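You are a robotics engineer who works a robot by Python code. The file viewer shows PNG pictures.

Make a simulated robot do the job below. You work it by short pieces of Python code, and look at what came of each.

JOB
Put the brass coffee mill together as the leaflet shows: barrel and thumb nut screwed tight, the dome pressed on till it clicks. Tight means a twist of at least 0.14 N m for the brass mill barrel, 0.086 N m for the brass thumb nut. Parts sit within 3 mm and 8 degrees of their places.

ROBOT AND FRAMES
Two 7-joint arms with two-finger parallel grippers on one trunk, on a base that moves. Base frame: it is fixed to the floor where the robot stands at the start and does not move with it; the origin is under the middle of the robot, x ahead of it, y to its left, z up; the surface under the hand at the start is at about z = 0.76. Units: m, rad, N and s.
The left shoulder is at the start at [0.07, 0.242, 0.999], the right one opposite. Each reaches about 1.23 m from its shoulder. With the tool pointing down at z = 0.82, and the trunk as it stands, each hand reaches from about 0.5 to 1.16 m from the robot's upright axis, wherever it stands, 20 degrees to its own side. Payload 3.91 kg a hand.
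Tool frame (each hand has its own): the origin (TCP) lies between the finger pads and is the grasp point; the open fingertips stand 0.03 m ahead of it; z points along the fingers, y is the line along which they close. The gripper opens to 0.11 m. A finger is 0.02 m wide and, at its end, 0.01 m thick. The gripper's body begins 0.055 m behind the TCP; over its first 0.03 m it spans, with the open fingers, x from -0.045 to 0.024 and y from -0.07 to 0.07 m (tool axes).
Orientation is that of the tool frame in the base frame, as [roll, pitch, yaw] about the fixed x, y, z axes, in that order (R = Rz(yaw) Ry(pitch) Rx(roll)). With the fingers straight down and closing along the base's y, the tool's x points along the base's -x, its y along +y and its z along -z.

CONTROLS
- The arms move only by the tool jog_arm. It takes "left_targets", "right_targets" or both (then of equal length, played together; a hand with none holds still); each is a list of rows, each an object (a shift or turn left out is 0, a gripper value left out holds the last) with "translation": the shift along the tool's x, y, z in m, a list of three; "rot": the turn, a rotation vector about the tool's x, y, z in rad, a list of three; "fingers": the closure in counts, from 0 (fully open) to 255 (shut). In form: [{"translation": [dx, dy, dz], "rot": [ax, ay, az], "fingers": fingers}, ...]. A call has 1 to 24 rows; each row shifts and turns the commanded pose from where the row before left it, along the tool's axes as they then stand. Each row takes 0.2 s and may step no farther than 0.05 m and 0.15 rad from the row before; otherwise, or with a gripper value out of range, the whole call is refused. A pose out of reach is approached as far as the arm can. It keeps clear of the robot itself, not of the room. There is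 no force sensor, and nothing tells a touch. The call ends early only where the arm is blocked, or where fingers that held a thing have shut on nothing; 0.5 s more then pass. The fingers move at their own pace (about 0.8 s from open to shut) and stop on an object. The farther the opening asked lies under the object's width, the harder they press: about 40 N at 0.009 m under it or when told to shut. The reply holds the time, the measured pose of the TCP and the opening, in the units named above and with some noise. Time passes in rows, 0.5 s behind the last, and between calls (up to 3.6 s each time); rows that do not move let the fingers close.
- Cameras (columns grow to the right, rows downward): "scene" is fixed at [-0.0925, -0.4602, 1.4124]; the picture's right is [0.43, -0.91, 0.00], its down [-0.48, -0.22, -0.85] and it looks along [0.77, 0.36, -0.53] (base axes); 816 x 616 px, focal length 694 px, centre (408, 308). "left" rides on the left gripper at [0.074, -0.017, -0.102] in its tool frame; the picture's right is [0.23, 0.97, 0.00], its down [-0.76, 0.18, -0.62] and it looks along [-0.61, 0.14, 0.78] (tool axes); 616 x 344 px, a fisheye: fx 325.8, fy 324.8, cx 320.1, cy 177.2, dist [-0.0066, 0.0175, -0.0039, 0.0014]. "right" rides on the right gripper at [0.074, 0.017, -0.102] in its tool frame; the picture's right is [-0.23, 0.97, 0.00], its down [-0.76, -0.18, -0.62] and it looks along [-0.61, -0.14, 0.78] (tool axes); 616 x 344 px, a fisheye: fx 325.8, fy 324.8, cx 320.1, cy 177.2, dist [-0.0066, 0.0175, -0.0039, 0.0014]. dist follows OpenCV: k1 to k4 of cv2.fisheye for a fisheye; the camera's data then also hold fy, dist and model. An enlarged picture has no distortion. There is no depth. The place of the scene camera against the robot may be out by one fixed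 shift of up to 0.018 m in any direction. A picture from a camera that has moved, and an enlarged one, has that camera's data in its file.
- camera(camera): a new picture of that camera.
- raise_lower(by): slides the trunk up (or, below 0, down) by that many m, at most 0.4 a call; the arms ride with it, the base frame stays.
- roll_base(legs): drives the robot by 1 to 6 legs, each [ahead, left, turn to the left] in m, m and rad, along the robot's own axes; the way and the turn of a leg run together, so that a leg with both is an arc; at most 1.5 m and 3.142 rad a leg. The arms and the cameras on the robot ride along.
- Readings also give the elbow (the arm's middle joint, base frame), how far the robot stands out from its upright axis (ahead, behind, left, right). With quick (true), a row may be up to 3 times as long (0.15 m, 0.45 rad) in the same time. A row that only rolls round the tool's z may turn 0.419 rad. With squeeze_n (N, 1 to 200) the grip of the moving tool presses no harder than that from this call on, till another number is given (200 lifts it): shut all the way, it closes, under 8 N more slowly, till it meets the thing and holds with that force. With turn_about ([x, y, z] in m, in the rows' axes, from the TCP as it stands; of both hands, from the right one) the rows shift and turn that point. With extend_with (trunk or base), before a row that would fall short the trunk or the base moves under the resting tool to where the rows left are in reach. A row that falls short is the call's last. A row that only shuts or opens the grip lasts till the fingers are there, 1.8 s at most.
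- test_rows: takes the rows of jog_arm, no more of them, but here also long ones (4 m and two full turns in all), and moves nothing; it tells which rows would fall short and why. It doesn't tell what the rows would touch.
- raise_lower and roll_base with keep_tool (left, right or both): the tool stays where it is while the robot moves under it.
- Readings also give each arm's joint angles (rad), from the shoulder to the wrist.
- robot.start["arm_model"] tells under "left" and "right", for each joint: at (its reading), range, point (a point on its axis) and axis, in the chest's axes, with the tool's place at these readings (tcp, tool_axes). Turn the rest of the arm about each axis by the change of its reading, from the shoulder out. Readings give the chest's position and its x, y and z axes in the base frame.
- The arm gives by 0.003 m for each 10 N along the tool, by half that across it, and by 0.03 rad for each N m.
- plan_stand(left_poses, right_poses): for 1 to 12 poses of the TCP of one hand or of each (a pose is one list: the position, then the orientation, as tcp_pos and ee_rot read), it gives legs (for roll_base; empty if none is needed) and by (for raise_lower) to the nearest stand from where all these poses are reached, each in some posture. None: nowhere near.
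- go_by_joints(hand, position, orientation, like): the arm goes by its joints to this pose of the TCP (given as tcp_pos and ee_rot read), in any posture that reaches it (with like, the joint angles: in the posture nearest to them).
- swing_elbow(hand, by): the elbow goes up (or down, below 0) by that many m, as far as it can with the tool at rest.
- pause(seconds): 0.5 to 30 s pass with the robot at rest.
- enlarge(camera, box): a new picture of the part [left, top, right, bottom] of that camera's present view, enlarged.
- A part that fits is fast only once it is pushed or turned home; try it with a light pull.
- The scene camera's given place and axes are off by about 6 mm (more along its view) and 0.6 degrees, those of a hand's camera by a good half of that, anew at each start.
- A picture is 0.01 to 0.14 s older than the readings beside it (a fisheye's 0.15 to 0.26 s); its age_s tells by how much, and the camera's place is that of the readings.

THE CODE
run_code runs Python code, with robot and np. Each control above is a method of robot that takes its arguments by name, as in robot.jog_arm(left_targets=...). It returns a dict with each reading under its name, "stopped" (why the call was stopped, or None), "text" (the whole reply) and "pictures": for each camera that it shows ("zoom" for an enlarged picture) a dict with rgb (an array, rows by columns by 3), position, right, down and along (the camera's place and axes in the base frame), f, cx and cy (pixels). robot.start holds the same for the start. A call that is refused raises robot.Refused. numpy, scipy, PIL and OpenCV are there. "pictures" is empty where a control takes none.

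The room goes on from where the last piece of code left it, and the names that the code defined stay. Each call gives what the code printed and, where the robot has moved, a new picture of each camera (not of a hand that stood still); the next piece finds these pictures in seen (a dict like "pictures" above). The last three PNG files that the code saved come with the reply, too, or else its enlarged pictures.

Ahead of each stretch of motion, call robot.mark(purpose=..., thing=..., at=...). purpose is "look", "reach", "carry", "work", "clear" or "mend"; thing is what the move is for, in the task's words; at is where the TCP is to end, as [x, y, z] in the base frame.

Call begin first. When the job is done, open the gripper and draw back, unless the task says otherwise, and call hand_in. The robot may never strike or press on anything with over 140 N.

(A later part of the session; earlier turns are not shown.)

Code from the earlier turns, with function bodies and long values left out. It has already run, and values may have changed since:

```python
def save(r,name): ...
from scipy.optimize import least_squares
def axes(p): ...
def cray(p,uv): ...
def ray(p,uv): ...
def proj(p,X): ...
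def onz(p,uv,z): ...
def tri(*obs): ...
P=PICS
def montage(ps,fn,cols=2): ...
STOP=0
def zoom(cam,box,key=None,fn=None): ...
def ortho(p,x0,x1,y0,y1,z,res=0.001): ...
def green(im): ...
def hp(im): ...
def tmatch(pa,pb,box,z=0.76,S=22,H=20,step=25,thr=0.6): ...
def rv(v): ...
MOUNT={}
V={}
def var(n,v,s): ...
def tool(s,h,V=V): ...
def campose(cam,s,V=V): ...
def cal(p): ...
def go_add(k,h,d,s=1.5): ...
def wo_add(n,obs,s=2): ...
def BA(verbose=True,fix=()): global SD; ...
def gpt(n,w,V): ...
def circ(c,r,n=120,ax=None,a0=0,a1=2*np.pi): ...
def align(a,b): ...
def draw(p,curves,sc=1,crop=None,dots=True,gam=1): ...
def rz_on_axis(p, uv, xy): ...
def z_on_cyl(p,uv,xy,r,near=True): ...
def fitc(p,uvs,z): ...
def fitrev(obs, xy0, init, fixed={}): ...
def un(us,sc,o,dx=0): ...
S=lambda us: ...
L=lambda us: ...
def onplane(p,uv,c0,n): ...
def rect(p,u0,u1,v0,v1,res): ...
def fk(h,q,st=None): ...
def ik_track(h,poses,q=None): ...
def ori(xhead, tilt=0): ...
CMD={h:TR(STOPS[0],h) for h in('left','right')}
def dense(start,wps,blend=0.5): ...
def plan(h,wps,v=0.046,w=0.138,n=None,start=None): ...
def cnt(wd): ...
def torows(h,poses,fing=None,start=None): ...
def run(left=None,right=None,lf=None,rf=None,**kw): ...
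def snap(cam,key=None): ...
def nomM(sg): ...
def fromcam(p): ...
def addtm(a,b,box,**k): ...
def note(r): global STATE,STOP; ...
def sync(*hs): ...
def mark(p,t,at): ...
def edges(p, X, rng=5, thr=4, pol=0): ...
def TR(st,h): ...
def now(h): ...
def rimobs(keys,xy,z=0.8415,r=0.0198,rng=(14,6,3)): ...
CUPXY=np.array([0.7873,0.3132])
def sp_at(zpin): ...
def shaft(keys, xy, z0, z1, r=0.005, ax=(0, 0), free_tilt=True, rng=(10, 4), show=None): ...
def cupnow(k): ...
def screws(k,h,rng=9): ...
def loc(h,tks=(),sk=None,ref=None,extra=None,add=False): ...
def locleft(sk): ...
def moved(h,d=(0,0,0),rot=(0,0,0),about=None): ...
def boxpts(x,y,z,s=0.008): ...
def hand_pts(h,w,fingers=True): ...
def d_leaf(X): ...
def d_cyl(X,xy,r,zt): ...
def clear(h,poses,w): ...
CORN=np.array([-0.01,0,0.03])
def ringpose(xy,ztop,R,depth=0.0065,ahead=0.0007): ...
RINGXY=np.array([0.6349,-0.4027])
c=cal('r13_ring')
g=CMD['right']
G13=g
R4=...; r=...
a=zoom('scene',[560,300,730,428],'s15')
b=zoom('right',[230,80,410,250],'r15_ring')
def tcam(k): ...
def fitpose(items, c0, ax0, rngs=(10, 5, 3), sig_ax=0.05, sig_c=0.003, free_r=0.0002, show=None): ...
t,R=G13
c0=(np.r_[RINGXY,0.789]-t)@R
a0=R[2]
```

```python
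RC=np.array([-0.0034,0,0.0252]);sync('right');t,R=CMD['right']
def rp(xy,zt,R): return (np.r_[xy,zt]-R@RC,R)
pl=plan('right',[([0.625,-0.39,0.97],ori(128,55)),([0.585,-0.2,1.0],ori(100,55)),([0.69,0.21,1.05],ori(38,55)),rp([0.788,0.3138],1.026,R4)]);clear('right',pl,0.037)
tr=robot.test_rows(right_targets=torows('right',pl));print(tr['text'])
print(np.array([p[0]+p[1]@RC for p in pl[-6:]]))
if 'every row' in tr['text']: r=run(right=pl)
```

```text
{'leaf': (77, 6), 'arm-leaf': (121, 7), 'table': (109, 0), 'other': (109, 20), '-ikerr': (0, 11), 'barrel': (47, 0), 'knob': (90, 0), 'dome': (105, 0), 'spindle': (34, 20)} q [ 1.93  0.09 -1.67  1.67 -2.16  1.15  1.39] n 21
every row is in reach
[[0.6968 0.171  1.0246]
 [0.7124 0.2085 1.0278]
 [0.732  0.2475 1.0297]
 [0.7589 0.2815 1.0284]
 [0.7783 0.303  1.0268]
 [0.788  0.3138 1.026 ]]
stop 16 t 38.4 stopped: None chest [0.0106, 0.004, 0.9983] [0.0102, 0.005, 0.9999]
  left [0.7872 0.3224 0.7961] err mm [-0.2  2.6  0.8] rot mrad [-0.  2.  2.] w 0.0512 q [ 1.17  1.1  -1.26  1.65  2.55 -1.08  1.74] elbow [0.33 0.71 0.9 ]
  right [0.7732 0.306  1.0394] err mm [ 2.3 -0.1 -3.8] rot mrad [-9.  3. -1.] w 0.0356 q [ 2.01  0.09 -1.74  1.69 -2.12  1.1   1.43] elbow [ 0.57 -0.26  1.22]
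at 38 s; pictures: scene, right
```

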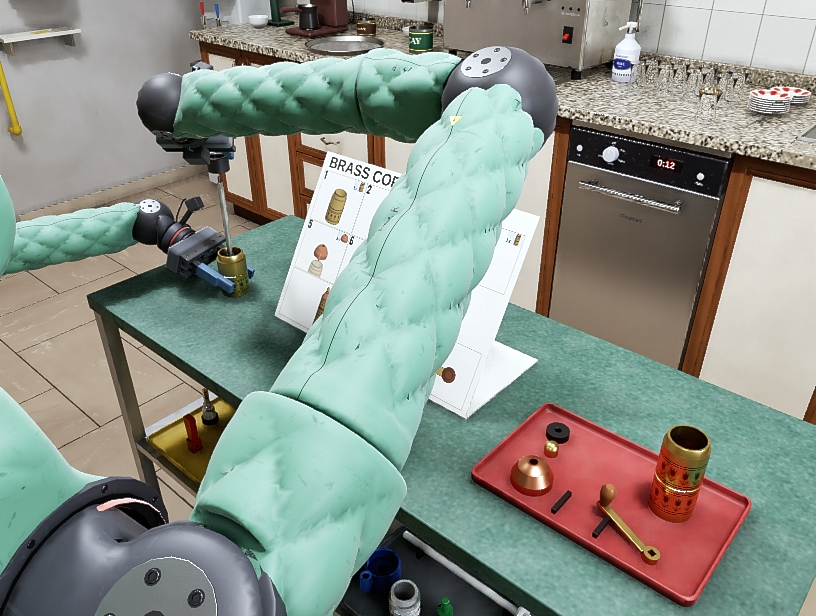

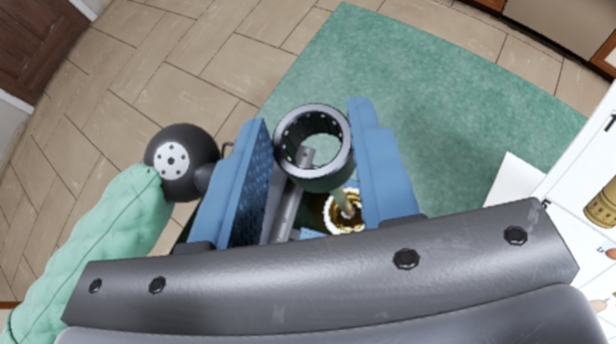

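```python
a=zoom('scene',[150,120,286,223],'s16_top');b=zoom('right',[230,80,410,250],'r16_ring');montage([a,b],'a.png')
zoom('scene',[160,195,296,298],'s16_cup');zoom('left',[240,0,470,200],'l16_cup');locleft('s16_cup');q=cupnow('l16_cup');sh=shaft([('s16_cup',0.85,0.95),('l16_cup',0.843,0.866)],q,0.85,0)
zoom('right',[270,10,460,190],'r16_T1');zoom('right',[380,30,570,210],'r16_T2');loc('right',['r16_T1','r16_T2'],add=True)
rc,ra=fitpose([(tcam('r16_ring'),0.0177,0,0,360,1),(tcam('r16_ring'),0.0146,0,0,360,-1)],RC,a0,free_r=0.0001)
t,R=now('right');print(t+R@rc,R@ra)
```

```text
loc left [0.787  0.3215 0.7953] d [-0.2 -0.9 -0.8  0.7  0.  -0.6] n 106 4 rms 0.27
cup [0.7871 0.3137 0.0198] 0.9818181818181818
shaft xy [0.7874 0.3139] slope [0.0051 0.0042] r 0.00505 inl 0.95 100
loc right [0.7732 0.3069 1.0392] d [-0.   0.9 -0.2  0.6  0.7  0.9] n 44 0 rms 0.2
centre [-0.0038 -0.0001  0.0253] axis [ 0.8192  0.0077 -0.5734] dr mm [ 0.06 -0.21] inl 0.96 [61, 70]
[0.79   0.3144 1.0214] [0.0073 0.0014 1.    ]
at 38 s; pictures: a.png
```

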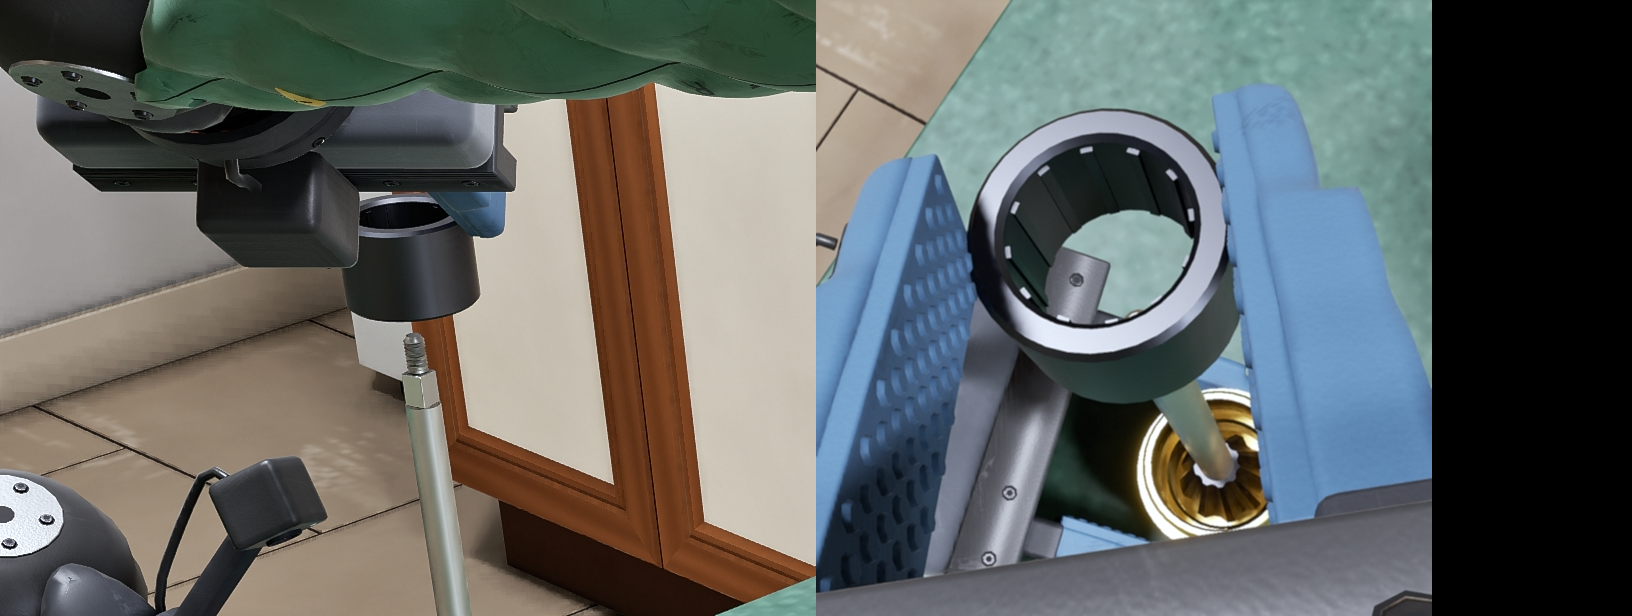

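```python
RC=rc.copy();sync('right');t,R=CMD['right'];R4=align(R@ra,[0,0,1])@R
pl=plan('right',[rp([0.7877,0.3138],0.99,R4),rp([0.7872,0.3135],0.873,R4)],v=0.03);clear('right',pl+[rp([0.7872,0.3135],0.849,R4)],0.045)
tr=robot.test_rows(right_targets=torows('right',pl+[rp([0.7872,0.3135],0.846,R4)]));print(tr['text'])
if 'every row' in tr['text']: r=run(right=pl)
```

```text
{'leaf': (75, 7), 'arm-leaf': (115, 7), 'table': (81, 7), 'other': (7, 6), '-ikerr': (0, 2), 'barrel': (267, 7), 'knob': (291, 7), 'dome': (258, 7), 'spindle': (17, 2)} q [ 1.82  0.06 -1.87  1.72 -2.39  1.07  1.61] n 8
every row is in reach
stop 17 t 40.2 stopped: None chest [0.0108, 0.0039, 0.9987] [0.0104, 0.005, 0.9999]
  left [0.7872 0.3221 0.7962] err mm [-0.2  2.3  0.9] rot mrad [-0.  2.  1.] w 0.0512 q [ 1.17  1.1  -1.26  1.65  2.55 -1.08  1.74] elbow [0.33 0.71 0.9 ]
  right [0.77   0.3065 0.8923] err mm [-0.3  0.5  1.6] rot mrad [ 1.  1. -1.] w 0.0356 q [ 1.86  0.07 -1.85  1.74 -2.36  1.09  1.6 ] elbow [ 0.59 -0.24  1.14]
at 40 s; pictures: scene, right
```

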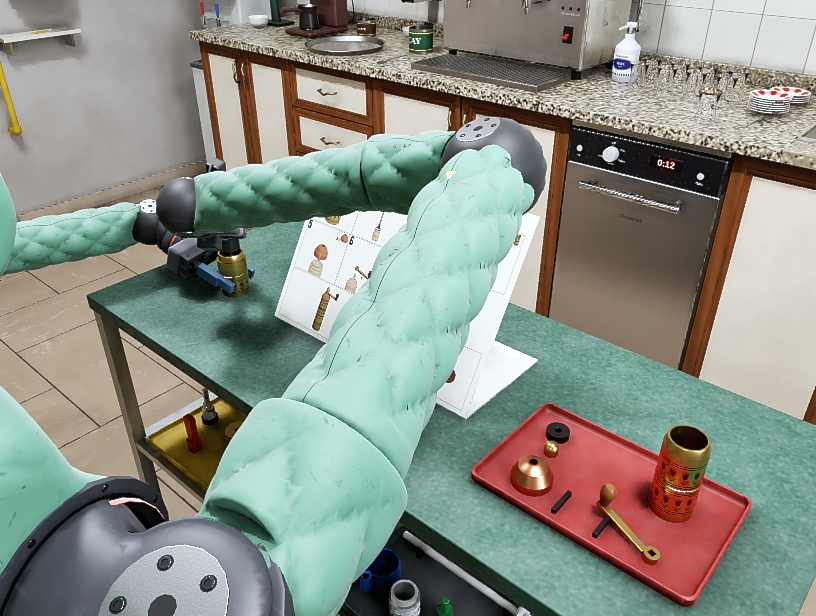

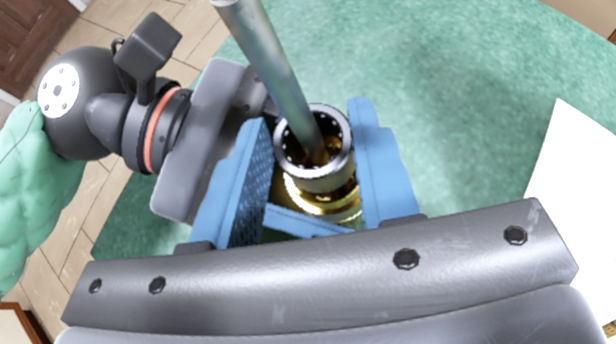

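```python
a=zoom('scene',[160,195,296,298],'s17_cup');b=zoom('left',[230,0,510,140],'l17_cup');c=zoom('right',[230,70,410,250],'r17_ring');montage([a,b,c],'a.png',3)
locleft(None)
zoom('right',[270,0,460,120],'r17_T1');zoom('right',[380,10,570,210],'r17_T2');loc('right',['r17_T1','r17_T2'],add=True)
rc,ra=fitpose([(tcam('r17_ring'),0.0177,0,0,360,1),(tcam('r17_ring'),0.0146,0,0,360,-1)],RC,a0,free_r=0.0001)
t,R=now('right');print(t+R@rc,R@ra)
cl=cal('l17_cup');cs=cal('s17_cup');w=t+R@rc
montage([draw(k,[circ(w-[0,0,0.001],0.0185),circ(w-[0,0,0.025],0.0185),circ([0.7872,0.3135,0.842],0.02)]) for k in(cs,cl,cal('r17_ring'))],'b.png',3)
```

```text
loc left [0.7872 0.3215 0.7952] d [-0.1 -0.6 -1.   0.7 -0.1 -0.3] n 79 0 rms 0.26
loc right [0.7711 0.3064 0.8938] d [ 1.1 -0.1  1.5 -0.1 -1.3  0.8] n 42 0 rms 0.33
centre [-0.0038 -0.      0.0253] axis [ 0.8187  0.008  -0.5741] dr mm [ 0.07 -0.21] inl 0.95 [48, 63]
[0.788  0.3139 0.8762] [-0.0007 -0.0016  1.    ]
at 40 s; pictures: none, as the robot has not moved
```

View /workdir/runs/start0/b.png

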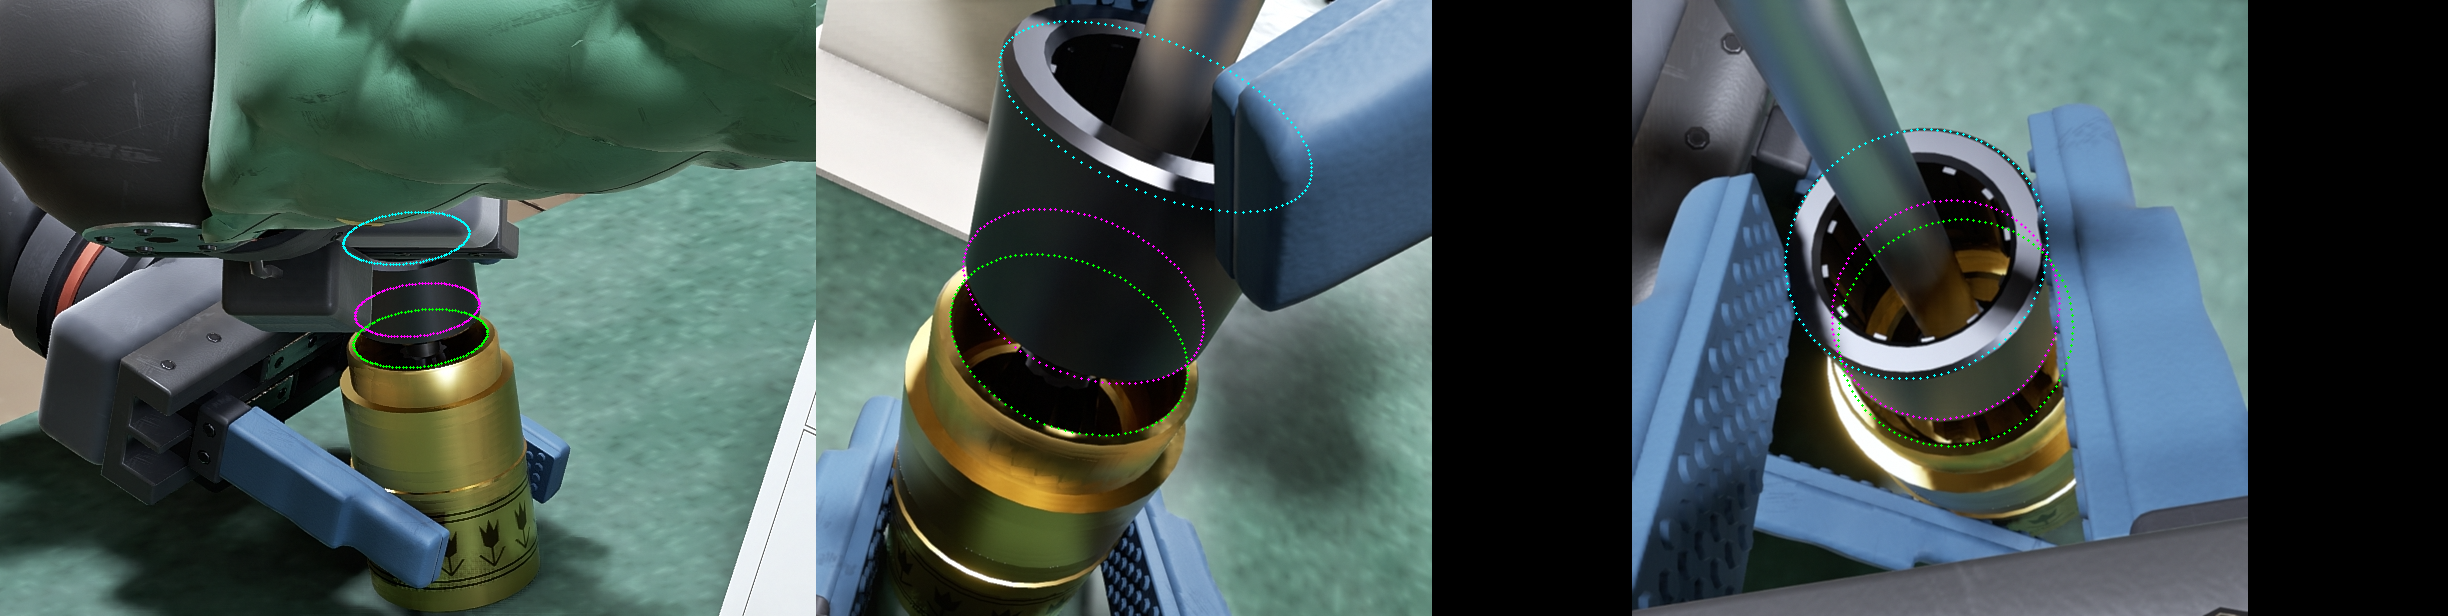

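```python
cc,_=fitpose([(cl,0.02,0,20,160,-1),(cl,0.026,-0.012,10,170,0),(cs,0.02,0,140,300,-1)],[0.7872,0.3135,0.842],[0,0,1],sig_ax=1e-4,free_r=0.00005)
w2,ax=fitpose([(cl,0.0178,0,-30,110,0),(cl,0.0185,-0.0012,20,110,0),(cl,0.0144,0,-40,100,-1),(cl,0.0185,-0.025,30,150,0),(cal('r17_ring'),0.0178,0,100,330,1),(cal('r17_ring'),0.0144,0,100,330,-1)],w+[0,0,0.001],[0,0,1],rngs=(5,4,3),sig_ax=0.005,free_r=0.00005,show='a.png')
shaft([('l17_cup',0.856,0.872)],w2[:2],0.86,0,r=0.0185,free_tilt=False,rng=(4,2))
```

```text
centre [0.7871 0.3128 0.8411] axis [-0. -0.  1.] dr mm [-0.01  0.19 -0.02] inl 0.99 [27, 32, 32]
centre [0.7877 0.3136 0.8771] axis [ 0.0014 -0.0019  1.    ] dr mm [ 0.01  0.02  0.02  0.47 -0.12 -0.1 ] inl 0.95 [26, 15, 24, 24, 30, 46]
shaft xy [0.7879 0.3152] slope [ 0. -0.] r 0.01846 inl 0.91 40
at 40 s; pictures: a.png
```

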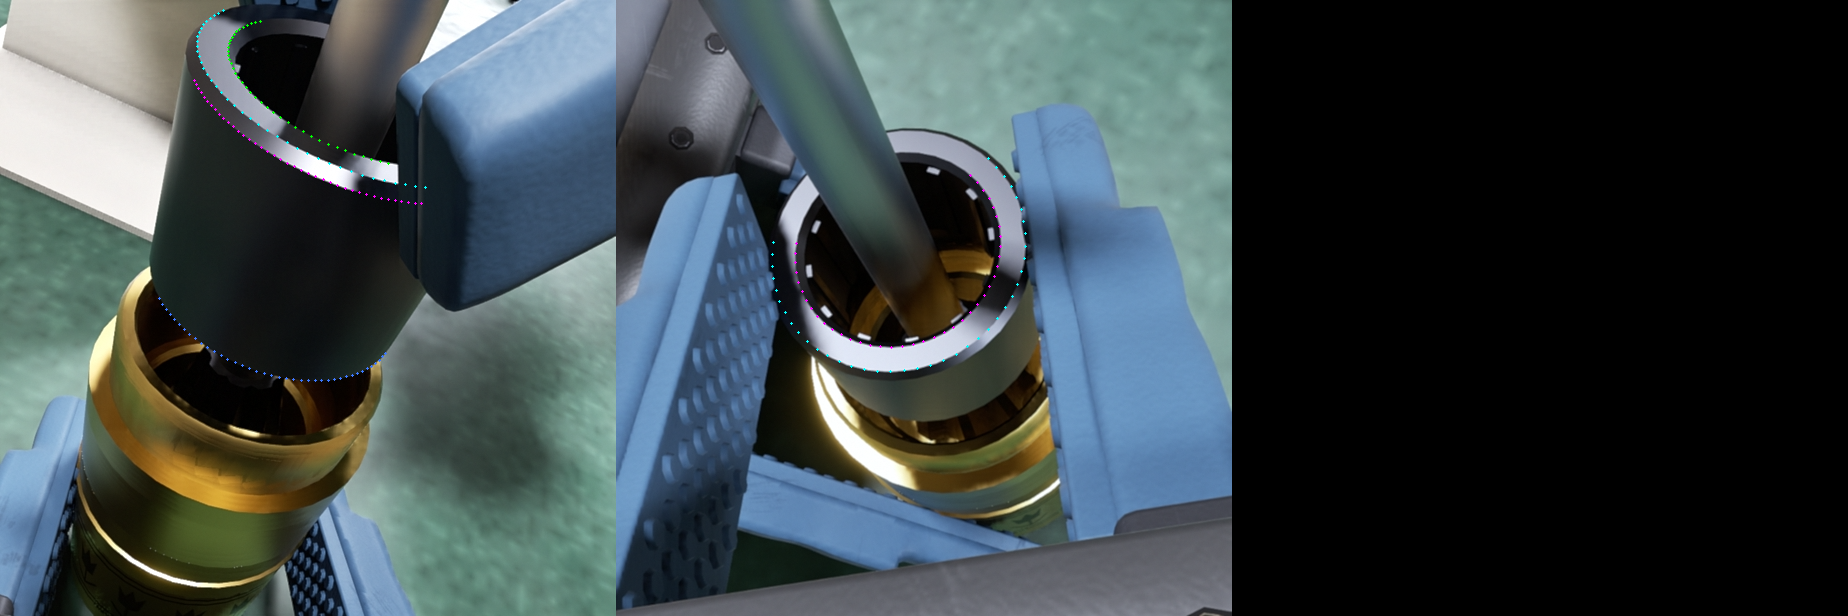

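```python
sync('right');a=moved('right',[-0.0006,-0.0006,-0.008]);b=moved('right',[-0.0006,-0.0006,-0.0278])
r=run(right=plan('right',[a,b],v=0.008))
```

```text
stop 18 t 41.6 stopped: None chest [0.0103, 0.0046, 0.9981] [0.0096, 0.0046, 0.9999]
  left [0.7871 0.3222 0.796 ] err mm [-0.4  2.4  0.7] rot mrad [0. 1. 1.] w 0.0512 q [ 1.17  1.1  -1.26  1.65  2.55 -1.08  1.74] elbow [0.33 0.71 0.9 ]
  right [0.7695 0.3053 0.8676] err mm [-1.  -0.5  1.7] rot mrad [ 3. -6.  1.] w 0.0359 q [ 1.83  0.06 -1.87  1.74 -2.4   1.09  1.63] elbow [ 0.59 -0.24  1.13]
at 42 s; pictures: scene, right
```

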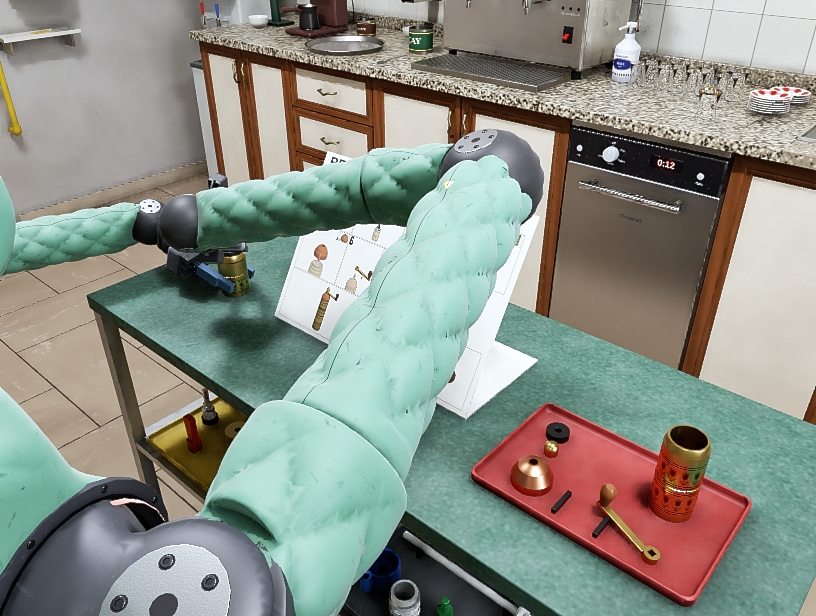

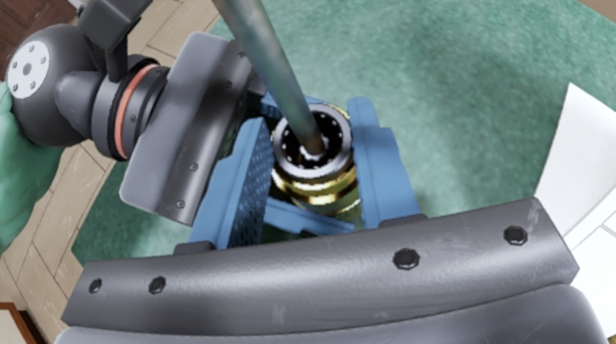

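```python
a=zoom('scene',[160,195,296,298],'s18_cup');b=zoom('left',[240,0,480,180],'l18_cup');c=zoom('right',[130,30,410,290],'r18_ring')
locleft(None);cl=cal('l18_cup')
def ringl(cl,z,show=None): return fitpose([(cl,0.0178,0,-50,120,0),(cl,0.0144,0,-50,120,-1)],[0.7872,0.3132,z],[0,0,1],rngs=(9,5,3),sig_ax=0.02,free_r=0.00003,show=show)
ringl(cl,0.8495);montage([a,b,c],'a.png',3)
```

```text
loc left [0.787  0.3215 0.7953] d [-0.1 -0.6 -0.7 -0.1  0.4  0.3] n 32 0 rms 0.25
centre [0.7866 0.3132 0.8497] axis [-0.005  -0.0025  1.    ] dr mm [-0.    0.01] inl 0.95 [31, 25]
at 42 s; pictures: none, as the robot has not moved
```

View /workdir/runs/start0/a.png

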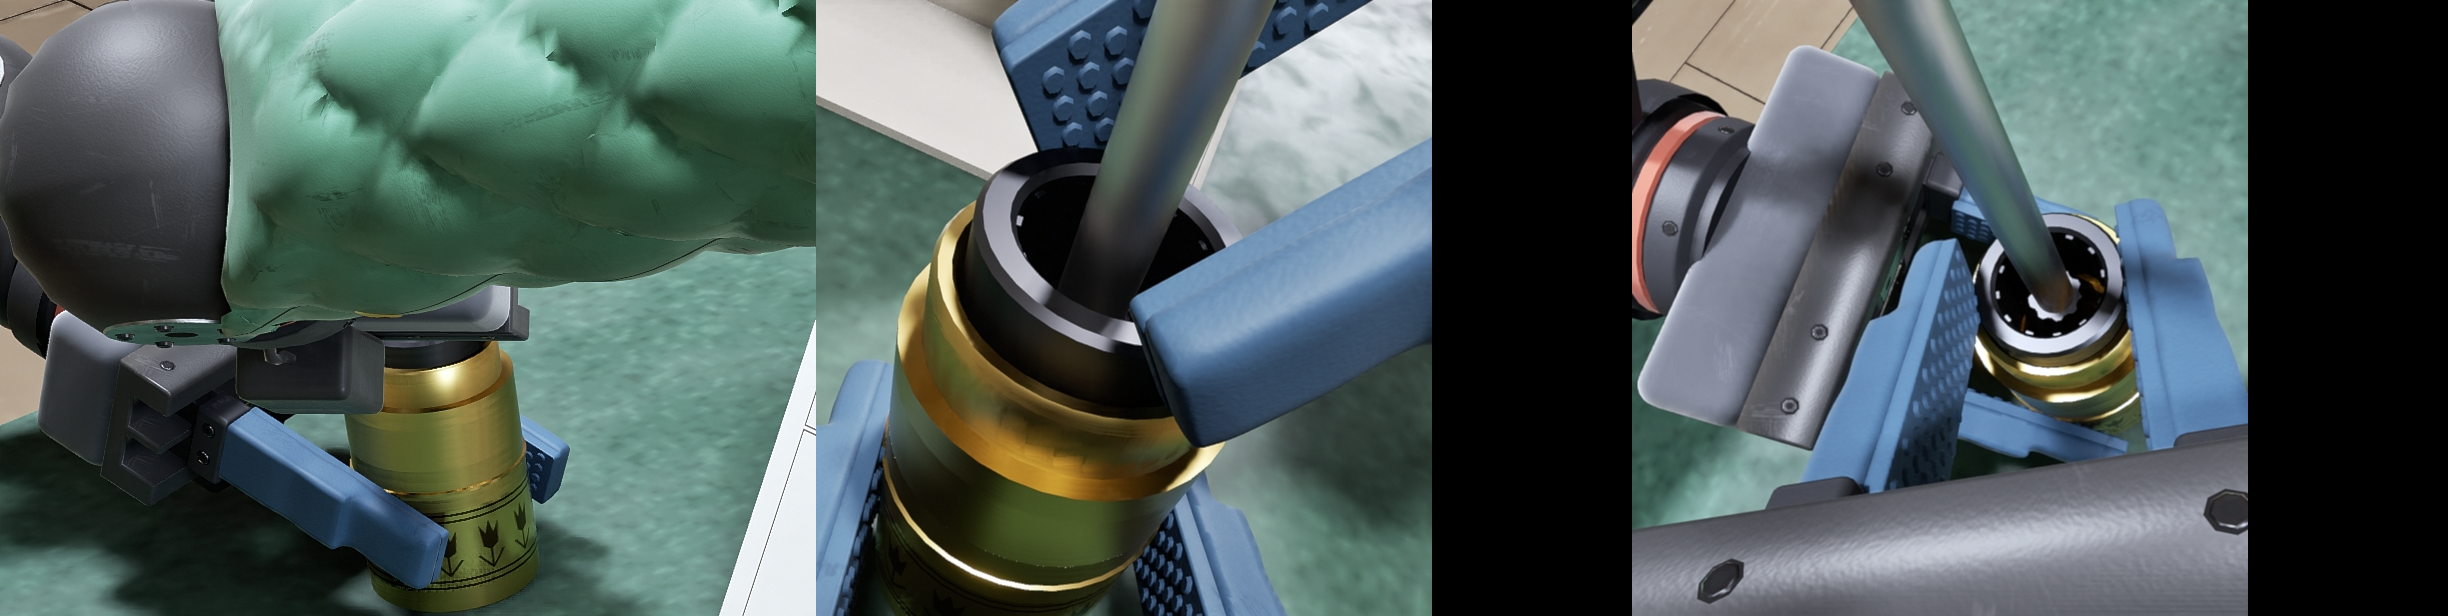

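```python
t,R=CMD['right'];mark('clear','ring burr',t+[-0.06,-0.027,0.06])
r=run(right=[(t+[0,0,0.001],R)],rf={0:cnt(0.046)},squeeze_n=200)
```

```text
stop 19 t 42.6 stopped: None chest [0.01, 0.0046, 0.999] [0.0103, 0.0049, 0.9999]
  left [0.7872 0.3221 0.7961] err mm [-0.2  2.3  0.8] rot mrad [0. 2. 0.] w 0.0512 q [ 1.17  1.1  -1.26  1.65  2.55 -1.08  1.74] elbow [0.33 0.71 0.9 ]
  right [0.7696 0.3046 0.8635] err mm [-0.8 -1.3 -3.4] rot mrad [ 2. -6.  0.] w 0.0457 q [ 1.83  0.06 -1.87  1.74 -2.41  1.09  1.63] elbow [ 0.6  -0.24  1.13]
at 43 s; pictures: scene, right
```

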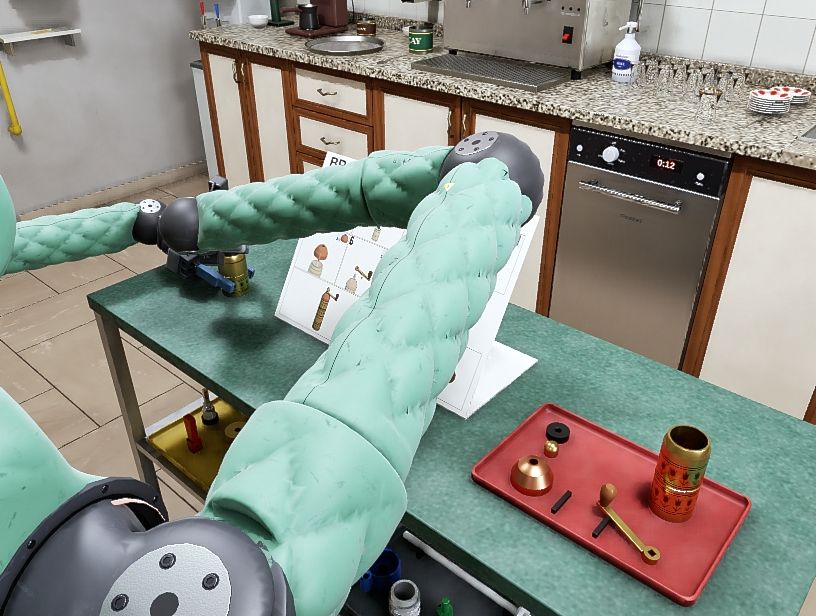

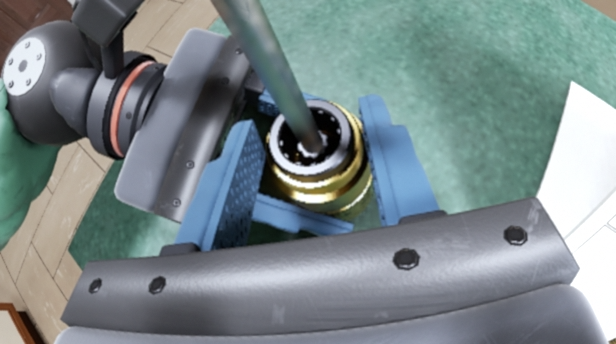

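```python
b=zoom('left',[240,0,480,180],'l19_cup');locleft(None);cl=cal('l19_cup');ringl(cl,0.8487,'ring19.png')
sync('right');t,R=CMD['right'];BARXY=np.array([0.5775,-0.4992])
for hd in(170,190):
    R5=ori(hd);pl=plan('right',[(t+[-0.085,-0.038,0.075],R),([0.565,-0.22,0.99],ori(120,10)),(np.r_[BARXY+[0,0.01],0.975],R5),(np.r_[BARXY,0.925],R5)]);clear('right',pl,0.075)
    print(robot.test_rows(right_targets=torows('right',pl[::-2][::-1]))['text'])
```

```text
loc left [0.7873 0.3217 0.7952] d [ 0.1 -0.4 -0.9  0.2 -0.4  0.2] n 21 0 rms 0.25
centre [0.787  0.3133 0.8495] axis [0.005  0.018  0.9998] dr mm [ 0. -0.] inl 0.97 [32, 34]
{'leaf': (73, 0), 'arm-leaf': (120, 0), 'table': (89, 0), 'other': (17, 0), '-ikerr': (0, 9), 'barrel': (24, 26), 'knob': (94, 26), 'dome': (135, 26), 'spindle': (32, 0)} q [ 2.08  1.45 -1.88  2.1  -1.42  1.71 -2.32] n 27
every row is in reach
{'leaf': (73, 0), 'arm-leaf': (120, 0), 'table': (89, 0), 'other': (17, 0), '-ikerr': (0, 9), 'barrel': (24, 28), 'knob': (89, 28), 'dome': (135, 28), 'spindle': (32, 0)} q [ 2.05  1.46 -1.85  2.1  -1.42  1.71 -2.67] n 29
every row is in reach
at 43 s; pictures: scene, ring19.png
```

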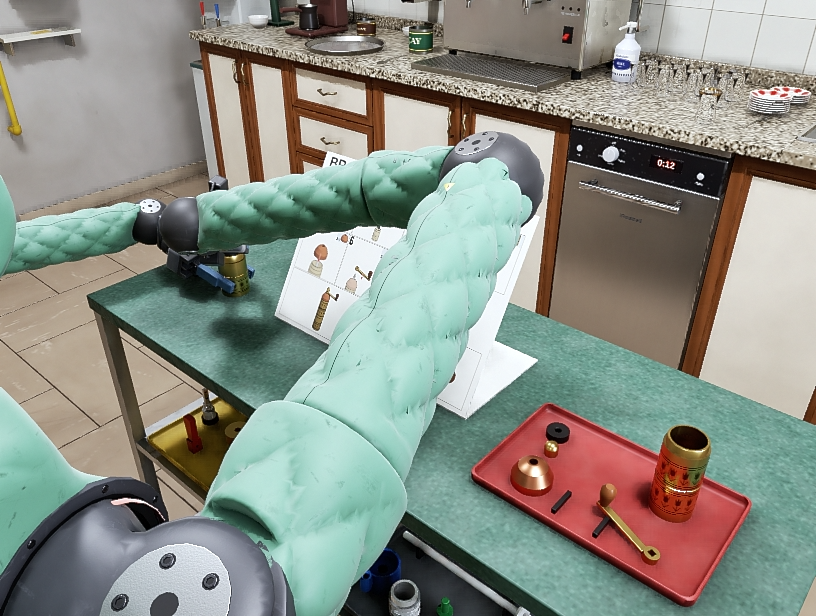

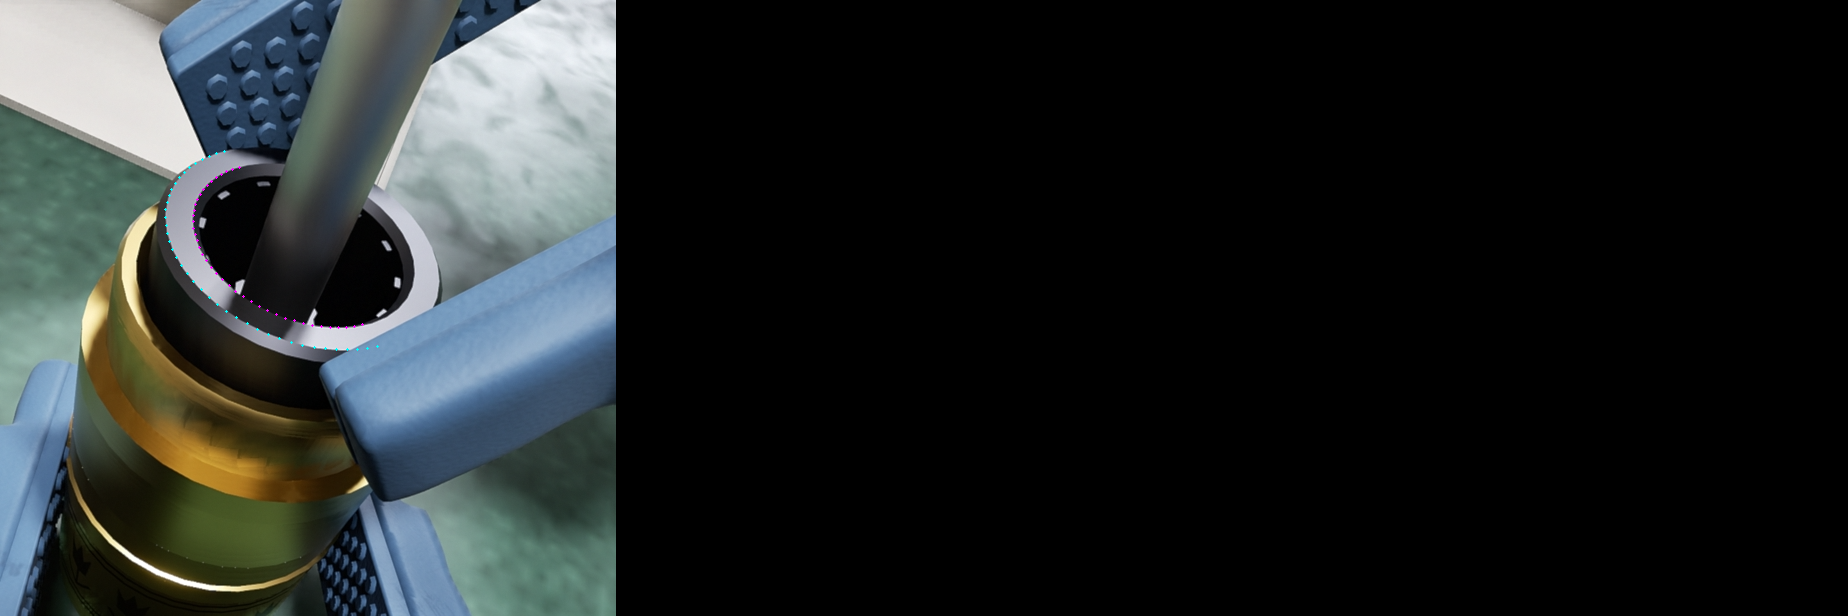

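```python
R5=ori(130);t,R=CMD['right']
pl=plan('right',[(t+[-0.012,-0.0055,0.03],R),(t+[-0.085,-0.038,0.075],R),([0.565,-0.22,0.98],ori(90,20)),(np.r_[BARXY,0.965],R5),(np.r_[BARXY,0.92],R5)],v=0.049,w=0.147);clear('right',pl,0.075)
print(np.array([p[0] for p in pl[:5]]),np.array([p[0] for p in pl[-5:]]))
tr=robot.test_rows(right_targets=torows('right',pl));print(tr['text'])
mark('reach','brass mill barrel',np.r_[BARXY,0.8755])
if 'every row' in tr['text']: r=run(right=pl,rf={1:cnt(0.056),5:cnt(0.076)})
```

```text
{'leaf': (76, 0), 'arm-leaf': (122, 0), 'table': (95, 0), 'other': (17, 0), '-ikerr': (0, 8), 'barrel': (20, 21), 'knob': (106, 21), 'dome': (144, 16), 'spindle': (32, 0)} q [ 2.08  1.46 -1.89  2.11 -1.42  1.7  -1.62] n 22
[[0.7625 0.3013 0.881 ]
 [0.7363 0.2896 0.9061]
 [0.7032 0.2635 0.9263]
 [0.6831 0.2211 0.9361]
 [0.6702 0.1853 0.9419]] [[ 0.5734 -0.4068  0.9692]
 [ 0.575  -0.4441  0.9648]
 [ 0.5766 -0.48    0.9571]
 [ 0.5775 -0.4992  0.936 ]
 [ 0.5775 -0.4992  0.92  ]]
every row is in reach
stop 20 t 48.1 stopped: None chest [0.0076, -0.0007, 0.9978] [0.0078, -0.0002, 1.0]
  left [0.7865 0.32   0.7957] err mm [-0.9  0.2  0.4] rot mrad [ 3.  2. -1.] w 0.0512 q [ 1.17  1.1  -1.26  1.64  2.55 -1.08  1.73] elbow [0.33 0.71 0.9 ]
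  right [ 0.5778 -0.4997  0.9177] err mm [ 0.3 -0.5 -2.3] rot mrad [ 4.  2. -1.] w 0.076 q [ 2.13  1.45 -1.93  2.12 -1.41  1.7  -1.6 ] elbow [ 0.16 -0.77  1.04]
at 48 s; pictures: scene, right
```

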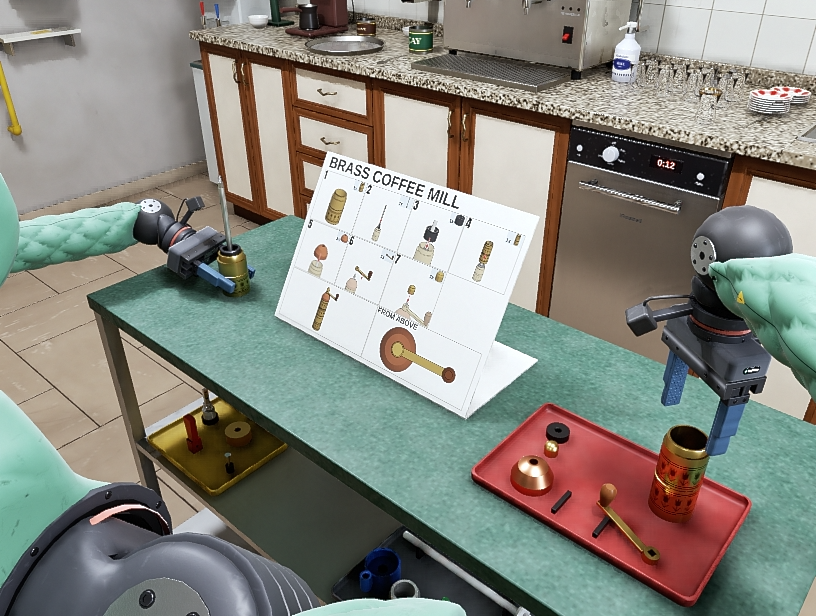

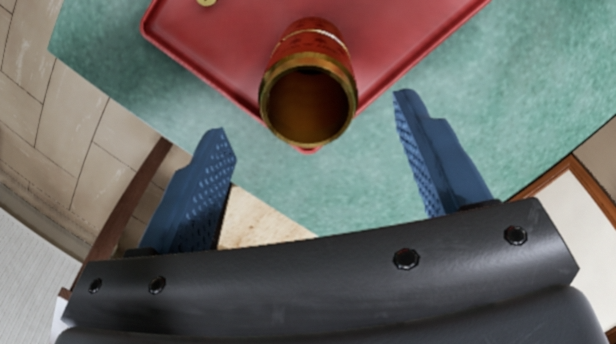

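```python
def locright(sk=None,add=True,boxes=([40,0,260,200],[250,60,450,240],[390,0,600,200],[180,0,460,20])):
    ks=[]
    for i,b in enumerate(boxes): ks.append('rT%d_%d'%(i,STOP));zoom('right',b,ks[-1])
    loc('right',ks,sk,ref=None if now('right')[0][1]>0 else['sT2','sT4'],add=add)
a=zoom('scene',[630,330,816,470],'s20');b=zoom('right',[230,10,390,170],'r20_bar');locright()
zoom('right',[160,0,340,10],'r20_crank')
bc,_=fitpose([(cal('r20_bar'),0.0203,0,0,360,-1),(cal('s_barrel'),0.0203,0,0,360,-1),(cal('r0_barrel'),0.0203,0,0,360,-1)],np.r_[BARXY,0.8734],[0,0,1],sig_ax=1e-4,free_r=0.0003)
t,R=now('right');print((bc-t)@R)
c=zoom('left',[240,0,480,180],'l20_cup');d=zoom('scene',[150,165,320,300],'s20_cup');locleft('s20_cup');cl=cal('l20_cup')
fitpose([(cl,0.0178,0,-50,220,1),(cl,0.0144,0,-50,220,-1)],[0.7872,0.3132,0.849],[0,0,1],rngs=(7,4,3),sig_ax=0.02,free_r=0.00003)
sh=shaft([('s20_cup',0.86,0.95),('l20_cup',0.855,0.872)],CUPXY,0.85,0)
montage([draw(cal('r20_bar'),[circ(bc,0.0203),circ(bc-[0,0,0.01],0.026),circ(bc-[0,0,0.11],0.026)],gam=0.6),c,d],'a.png',3)
```

```text
loc right [ 0.5786 -0.5005  0.9188] d [ 0.8 -0.9  1.  -1.  -0.6  0.4] n 289 0 rms 0.16
centre [ 0.5767 -0.4997  0.8737] axis [0. 0. 1.] dr mm [0.14 0.1  0.07] inl 1.0 [72, 72, 72]
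[ 0.0018 -0.001   0.045 ]
loc left [0.7871 0.3203 0.7956] d [ 0.6  0.3 -0.1 -0.4  0.   1.7] n 113 4 rms 0.18
centre [0.7875 0.314  0.85  ] axis [0.0087 0.0186 0.9998] dr mm [ 0.   -0.79] inl 0.79 [36, 29]
shaft xy [0.7875 0.3126] slope [0.0019 0.0041] r 0.00507 inl 0.88 100
at 48 s; pictures: none, as the robot has not moved
```

View /workdir/runs/start0/a.png

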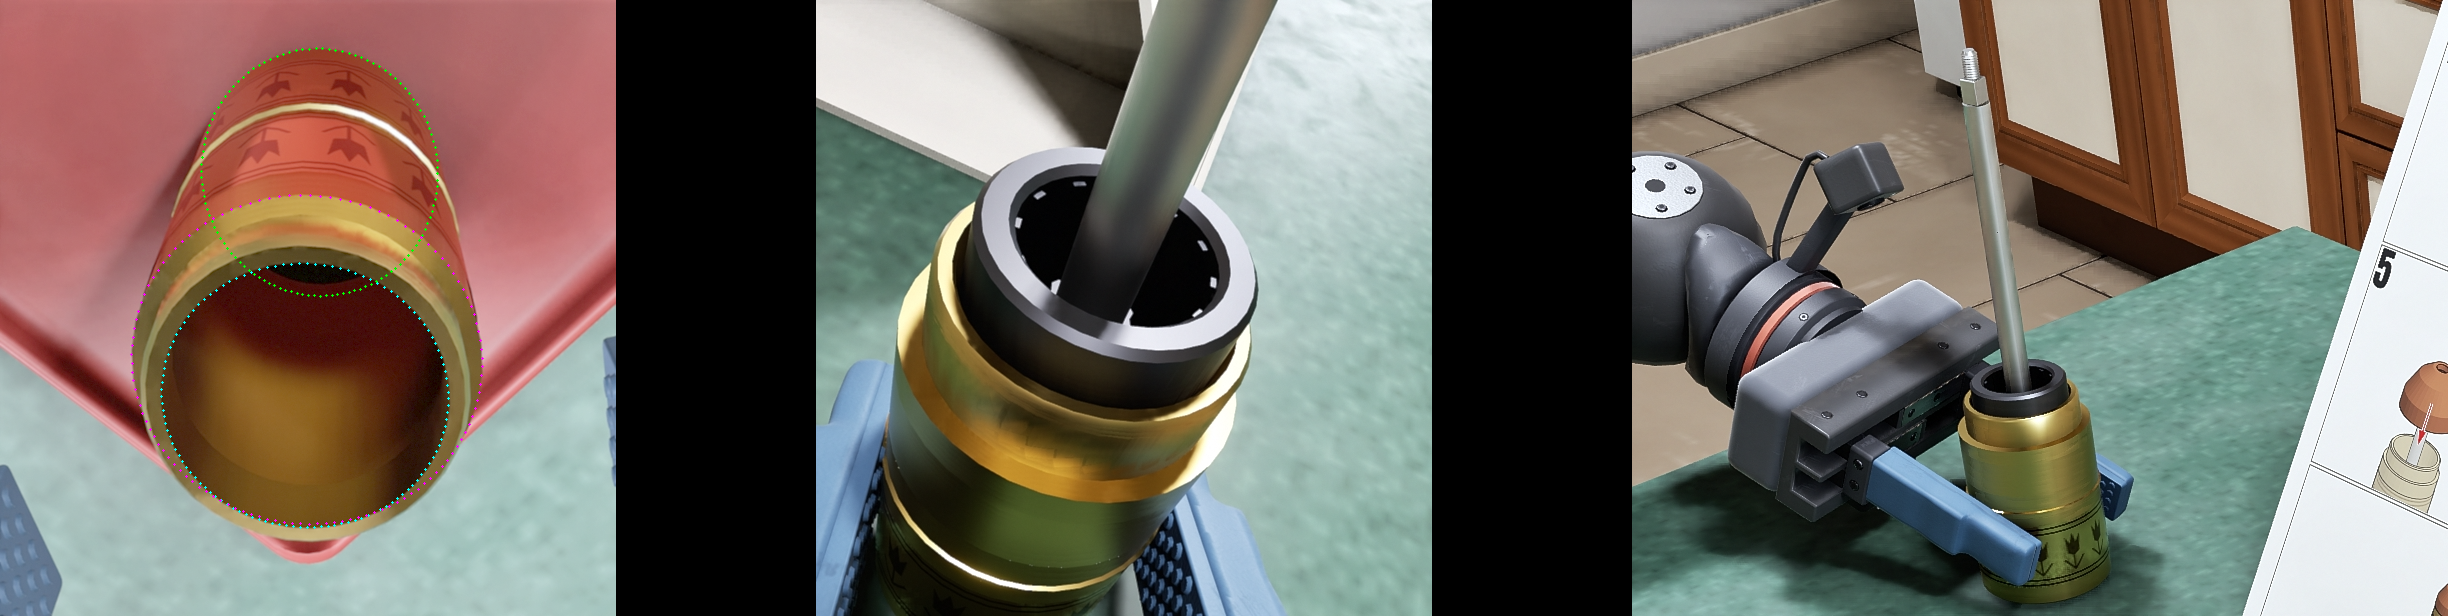

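```python
BARXY=bc[:2].copy();sync('right');pl=plan('right',[(np.r_[BARXY,0.876],R5)],v=0.02);n=len(pl)
r=run(right=pl+[pl[-1]],rf={0:cnt(0.064),n:255})
```

```text
stop 21 t 50.2 stopped: None chest [0.0076, -0.0008, 0.9978] [0.0079, -0.0003, 1.0]
  left [0.7865 0.32   0.7957] err mm [-0.9  0.2  0.4] rot mrad [ 3.  2. -1.] w 0.0512 q [ 1.17  1.1  -1.26  1.64  2.55 -1.08  1.73] elbow [0.33 0.71 0.9 ]
  right [ 0.5764 -0.498   0.8767] err mm [-0.3  1.6  0.7] rot mrad [-1.  2. -1.] w 0.0512 q [ 2.07  1.47 -1.95  2.14 -1.47  1.64 -1.6 ] elbow [ 0.15 -0.78  1.03]
at 50 s; pictures: scene, right
```

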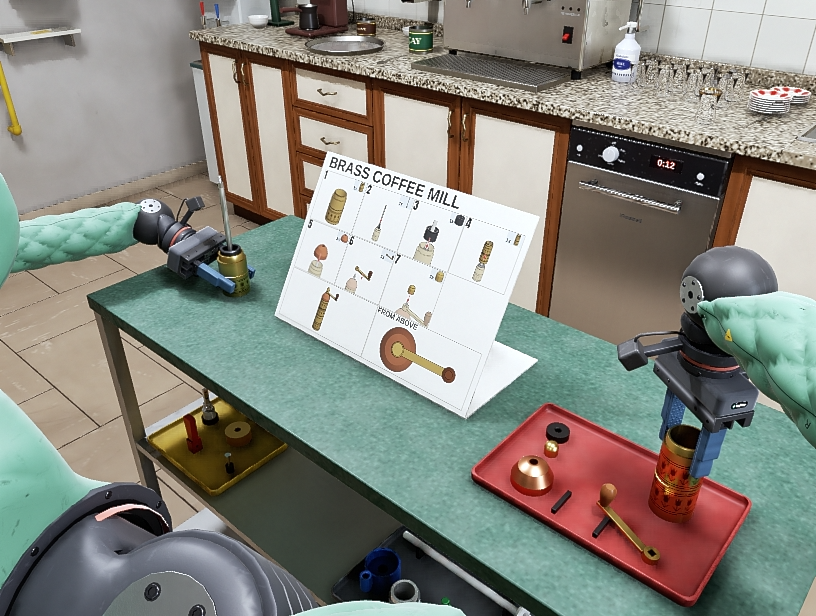

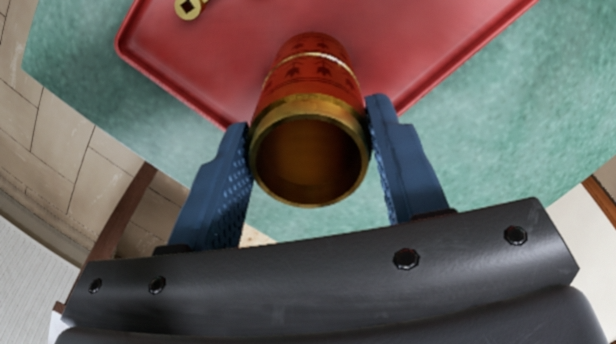

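```python
b=zoom('right',[215,15,405,245],'r21_bar');locright()
def barhand(k,show=None):
    c=tcam(k);return fitpose([(c,0.0204,0,0,360,-1),(c,0.026,-0.01,120,240,0)],[0,0,0.002],[0,0,-1.0+0],rngs=(14,6,3),sig_ax=0.01,free_r=0.00005,show=show)
def align(a,b):
    a=np.array(a,float)/np.linalg.norm(a);b=np.array(b,float)/np.linalg.norm(b)
    if a@b<-0.9: F=rv([0,np.pi,0]);return align(F@a,b)@F
    v=np.cross(a,b);s=np.linalg.norm(v)
    return np.eye(3) if s<1e-12 else rv(v/s*np.arctan2(s,a@b))
BC,BA_=barhand('r21_bar','bar21.png');t,R=now('right');print('world',t+R@BC,'up in tool',R[2]);G21=(t,R)
sync('right');R6=ori(230)
pl=plan('right',[(t+[0,0,0.13],R),([0.585,-0.22,1.08],ori(165)),([0.71,0.2,1.125],ori(215)),(np.r_[0.7878,0.3138,1.118],R6)],v=0.048);clear('right',pl,0.052)
print(np.array([p[0] for p in pl[:5]]),np.array([p[0] for p in pl[-5:]]))
tr=robot.test_rows(right_targets=torows('right',pl));print(tr['text'])
```

```text
loc right [ 0.5763 -0.4984  0.8761] d [-0.1 -0.4 -0.6 -1.5 -1.2 -0.1] n 183 0 rms 0.16
centre [-0.0026 -0.0005  0.0049] axis [-0.0445  0.0144 -0.9989] dr mm [ 2.26 -0.01] inl 0.82 [58, 24]
world [ 0.5775 -0.5007  0.8712] up in tool [-0.0011 -0.0024 -1.    ]
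{'leaf': (139, 7), 'arm-leaf': (216, 19), 'table': (104, 0), 'other': (177, 22), '-ikerr': (0, 20), 'barrel': (0, 0), 'knob': (84, 0), 'dome': (134, 0), 'spindle': (104, 22)} q [ 1.99 -0.16 -1.59  0.95 -1.18  1.74 -2.87] n 23
[[ 0.5763 -0.4984  0.8945]
 [ 0.5763 -0.4984  0.9311]
 [ 0.5766 -0.4879  0.9747]
 [ 0.5776 -0.4555  1.0046]
 [ 0.5788 -0.4165  1.0243]] [[0.7179 0.1961 1.1207]
 [0.7373 0.2375 1.122 ]
 [0.762  0.276  1.1203]
 [0.7792 0.3012 1.1188]
 [0.7878 0.3138 1.118 ]]
every row is in reach
at 50 s; pictures: scene, bar21.png
```

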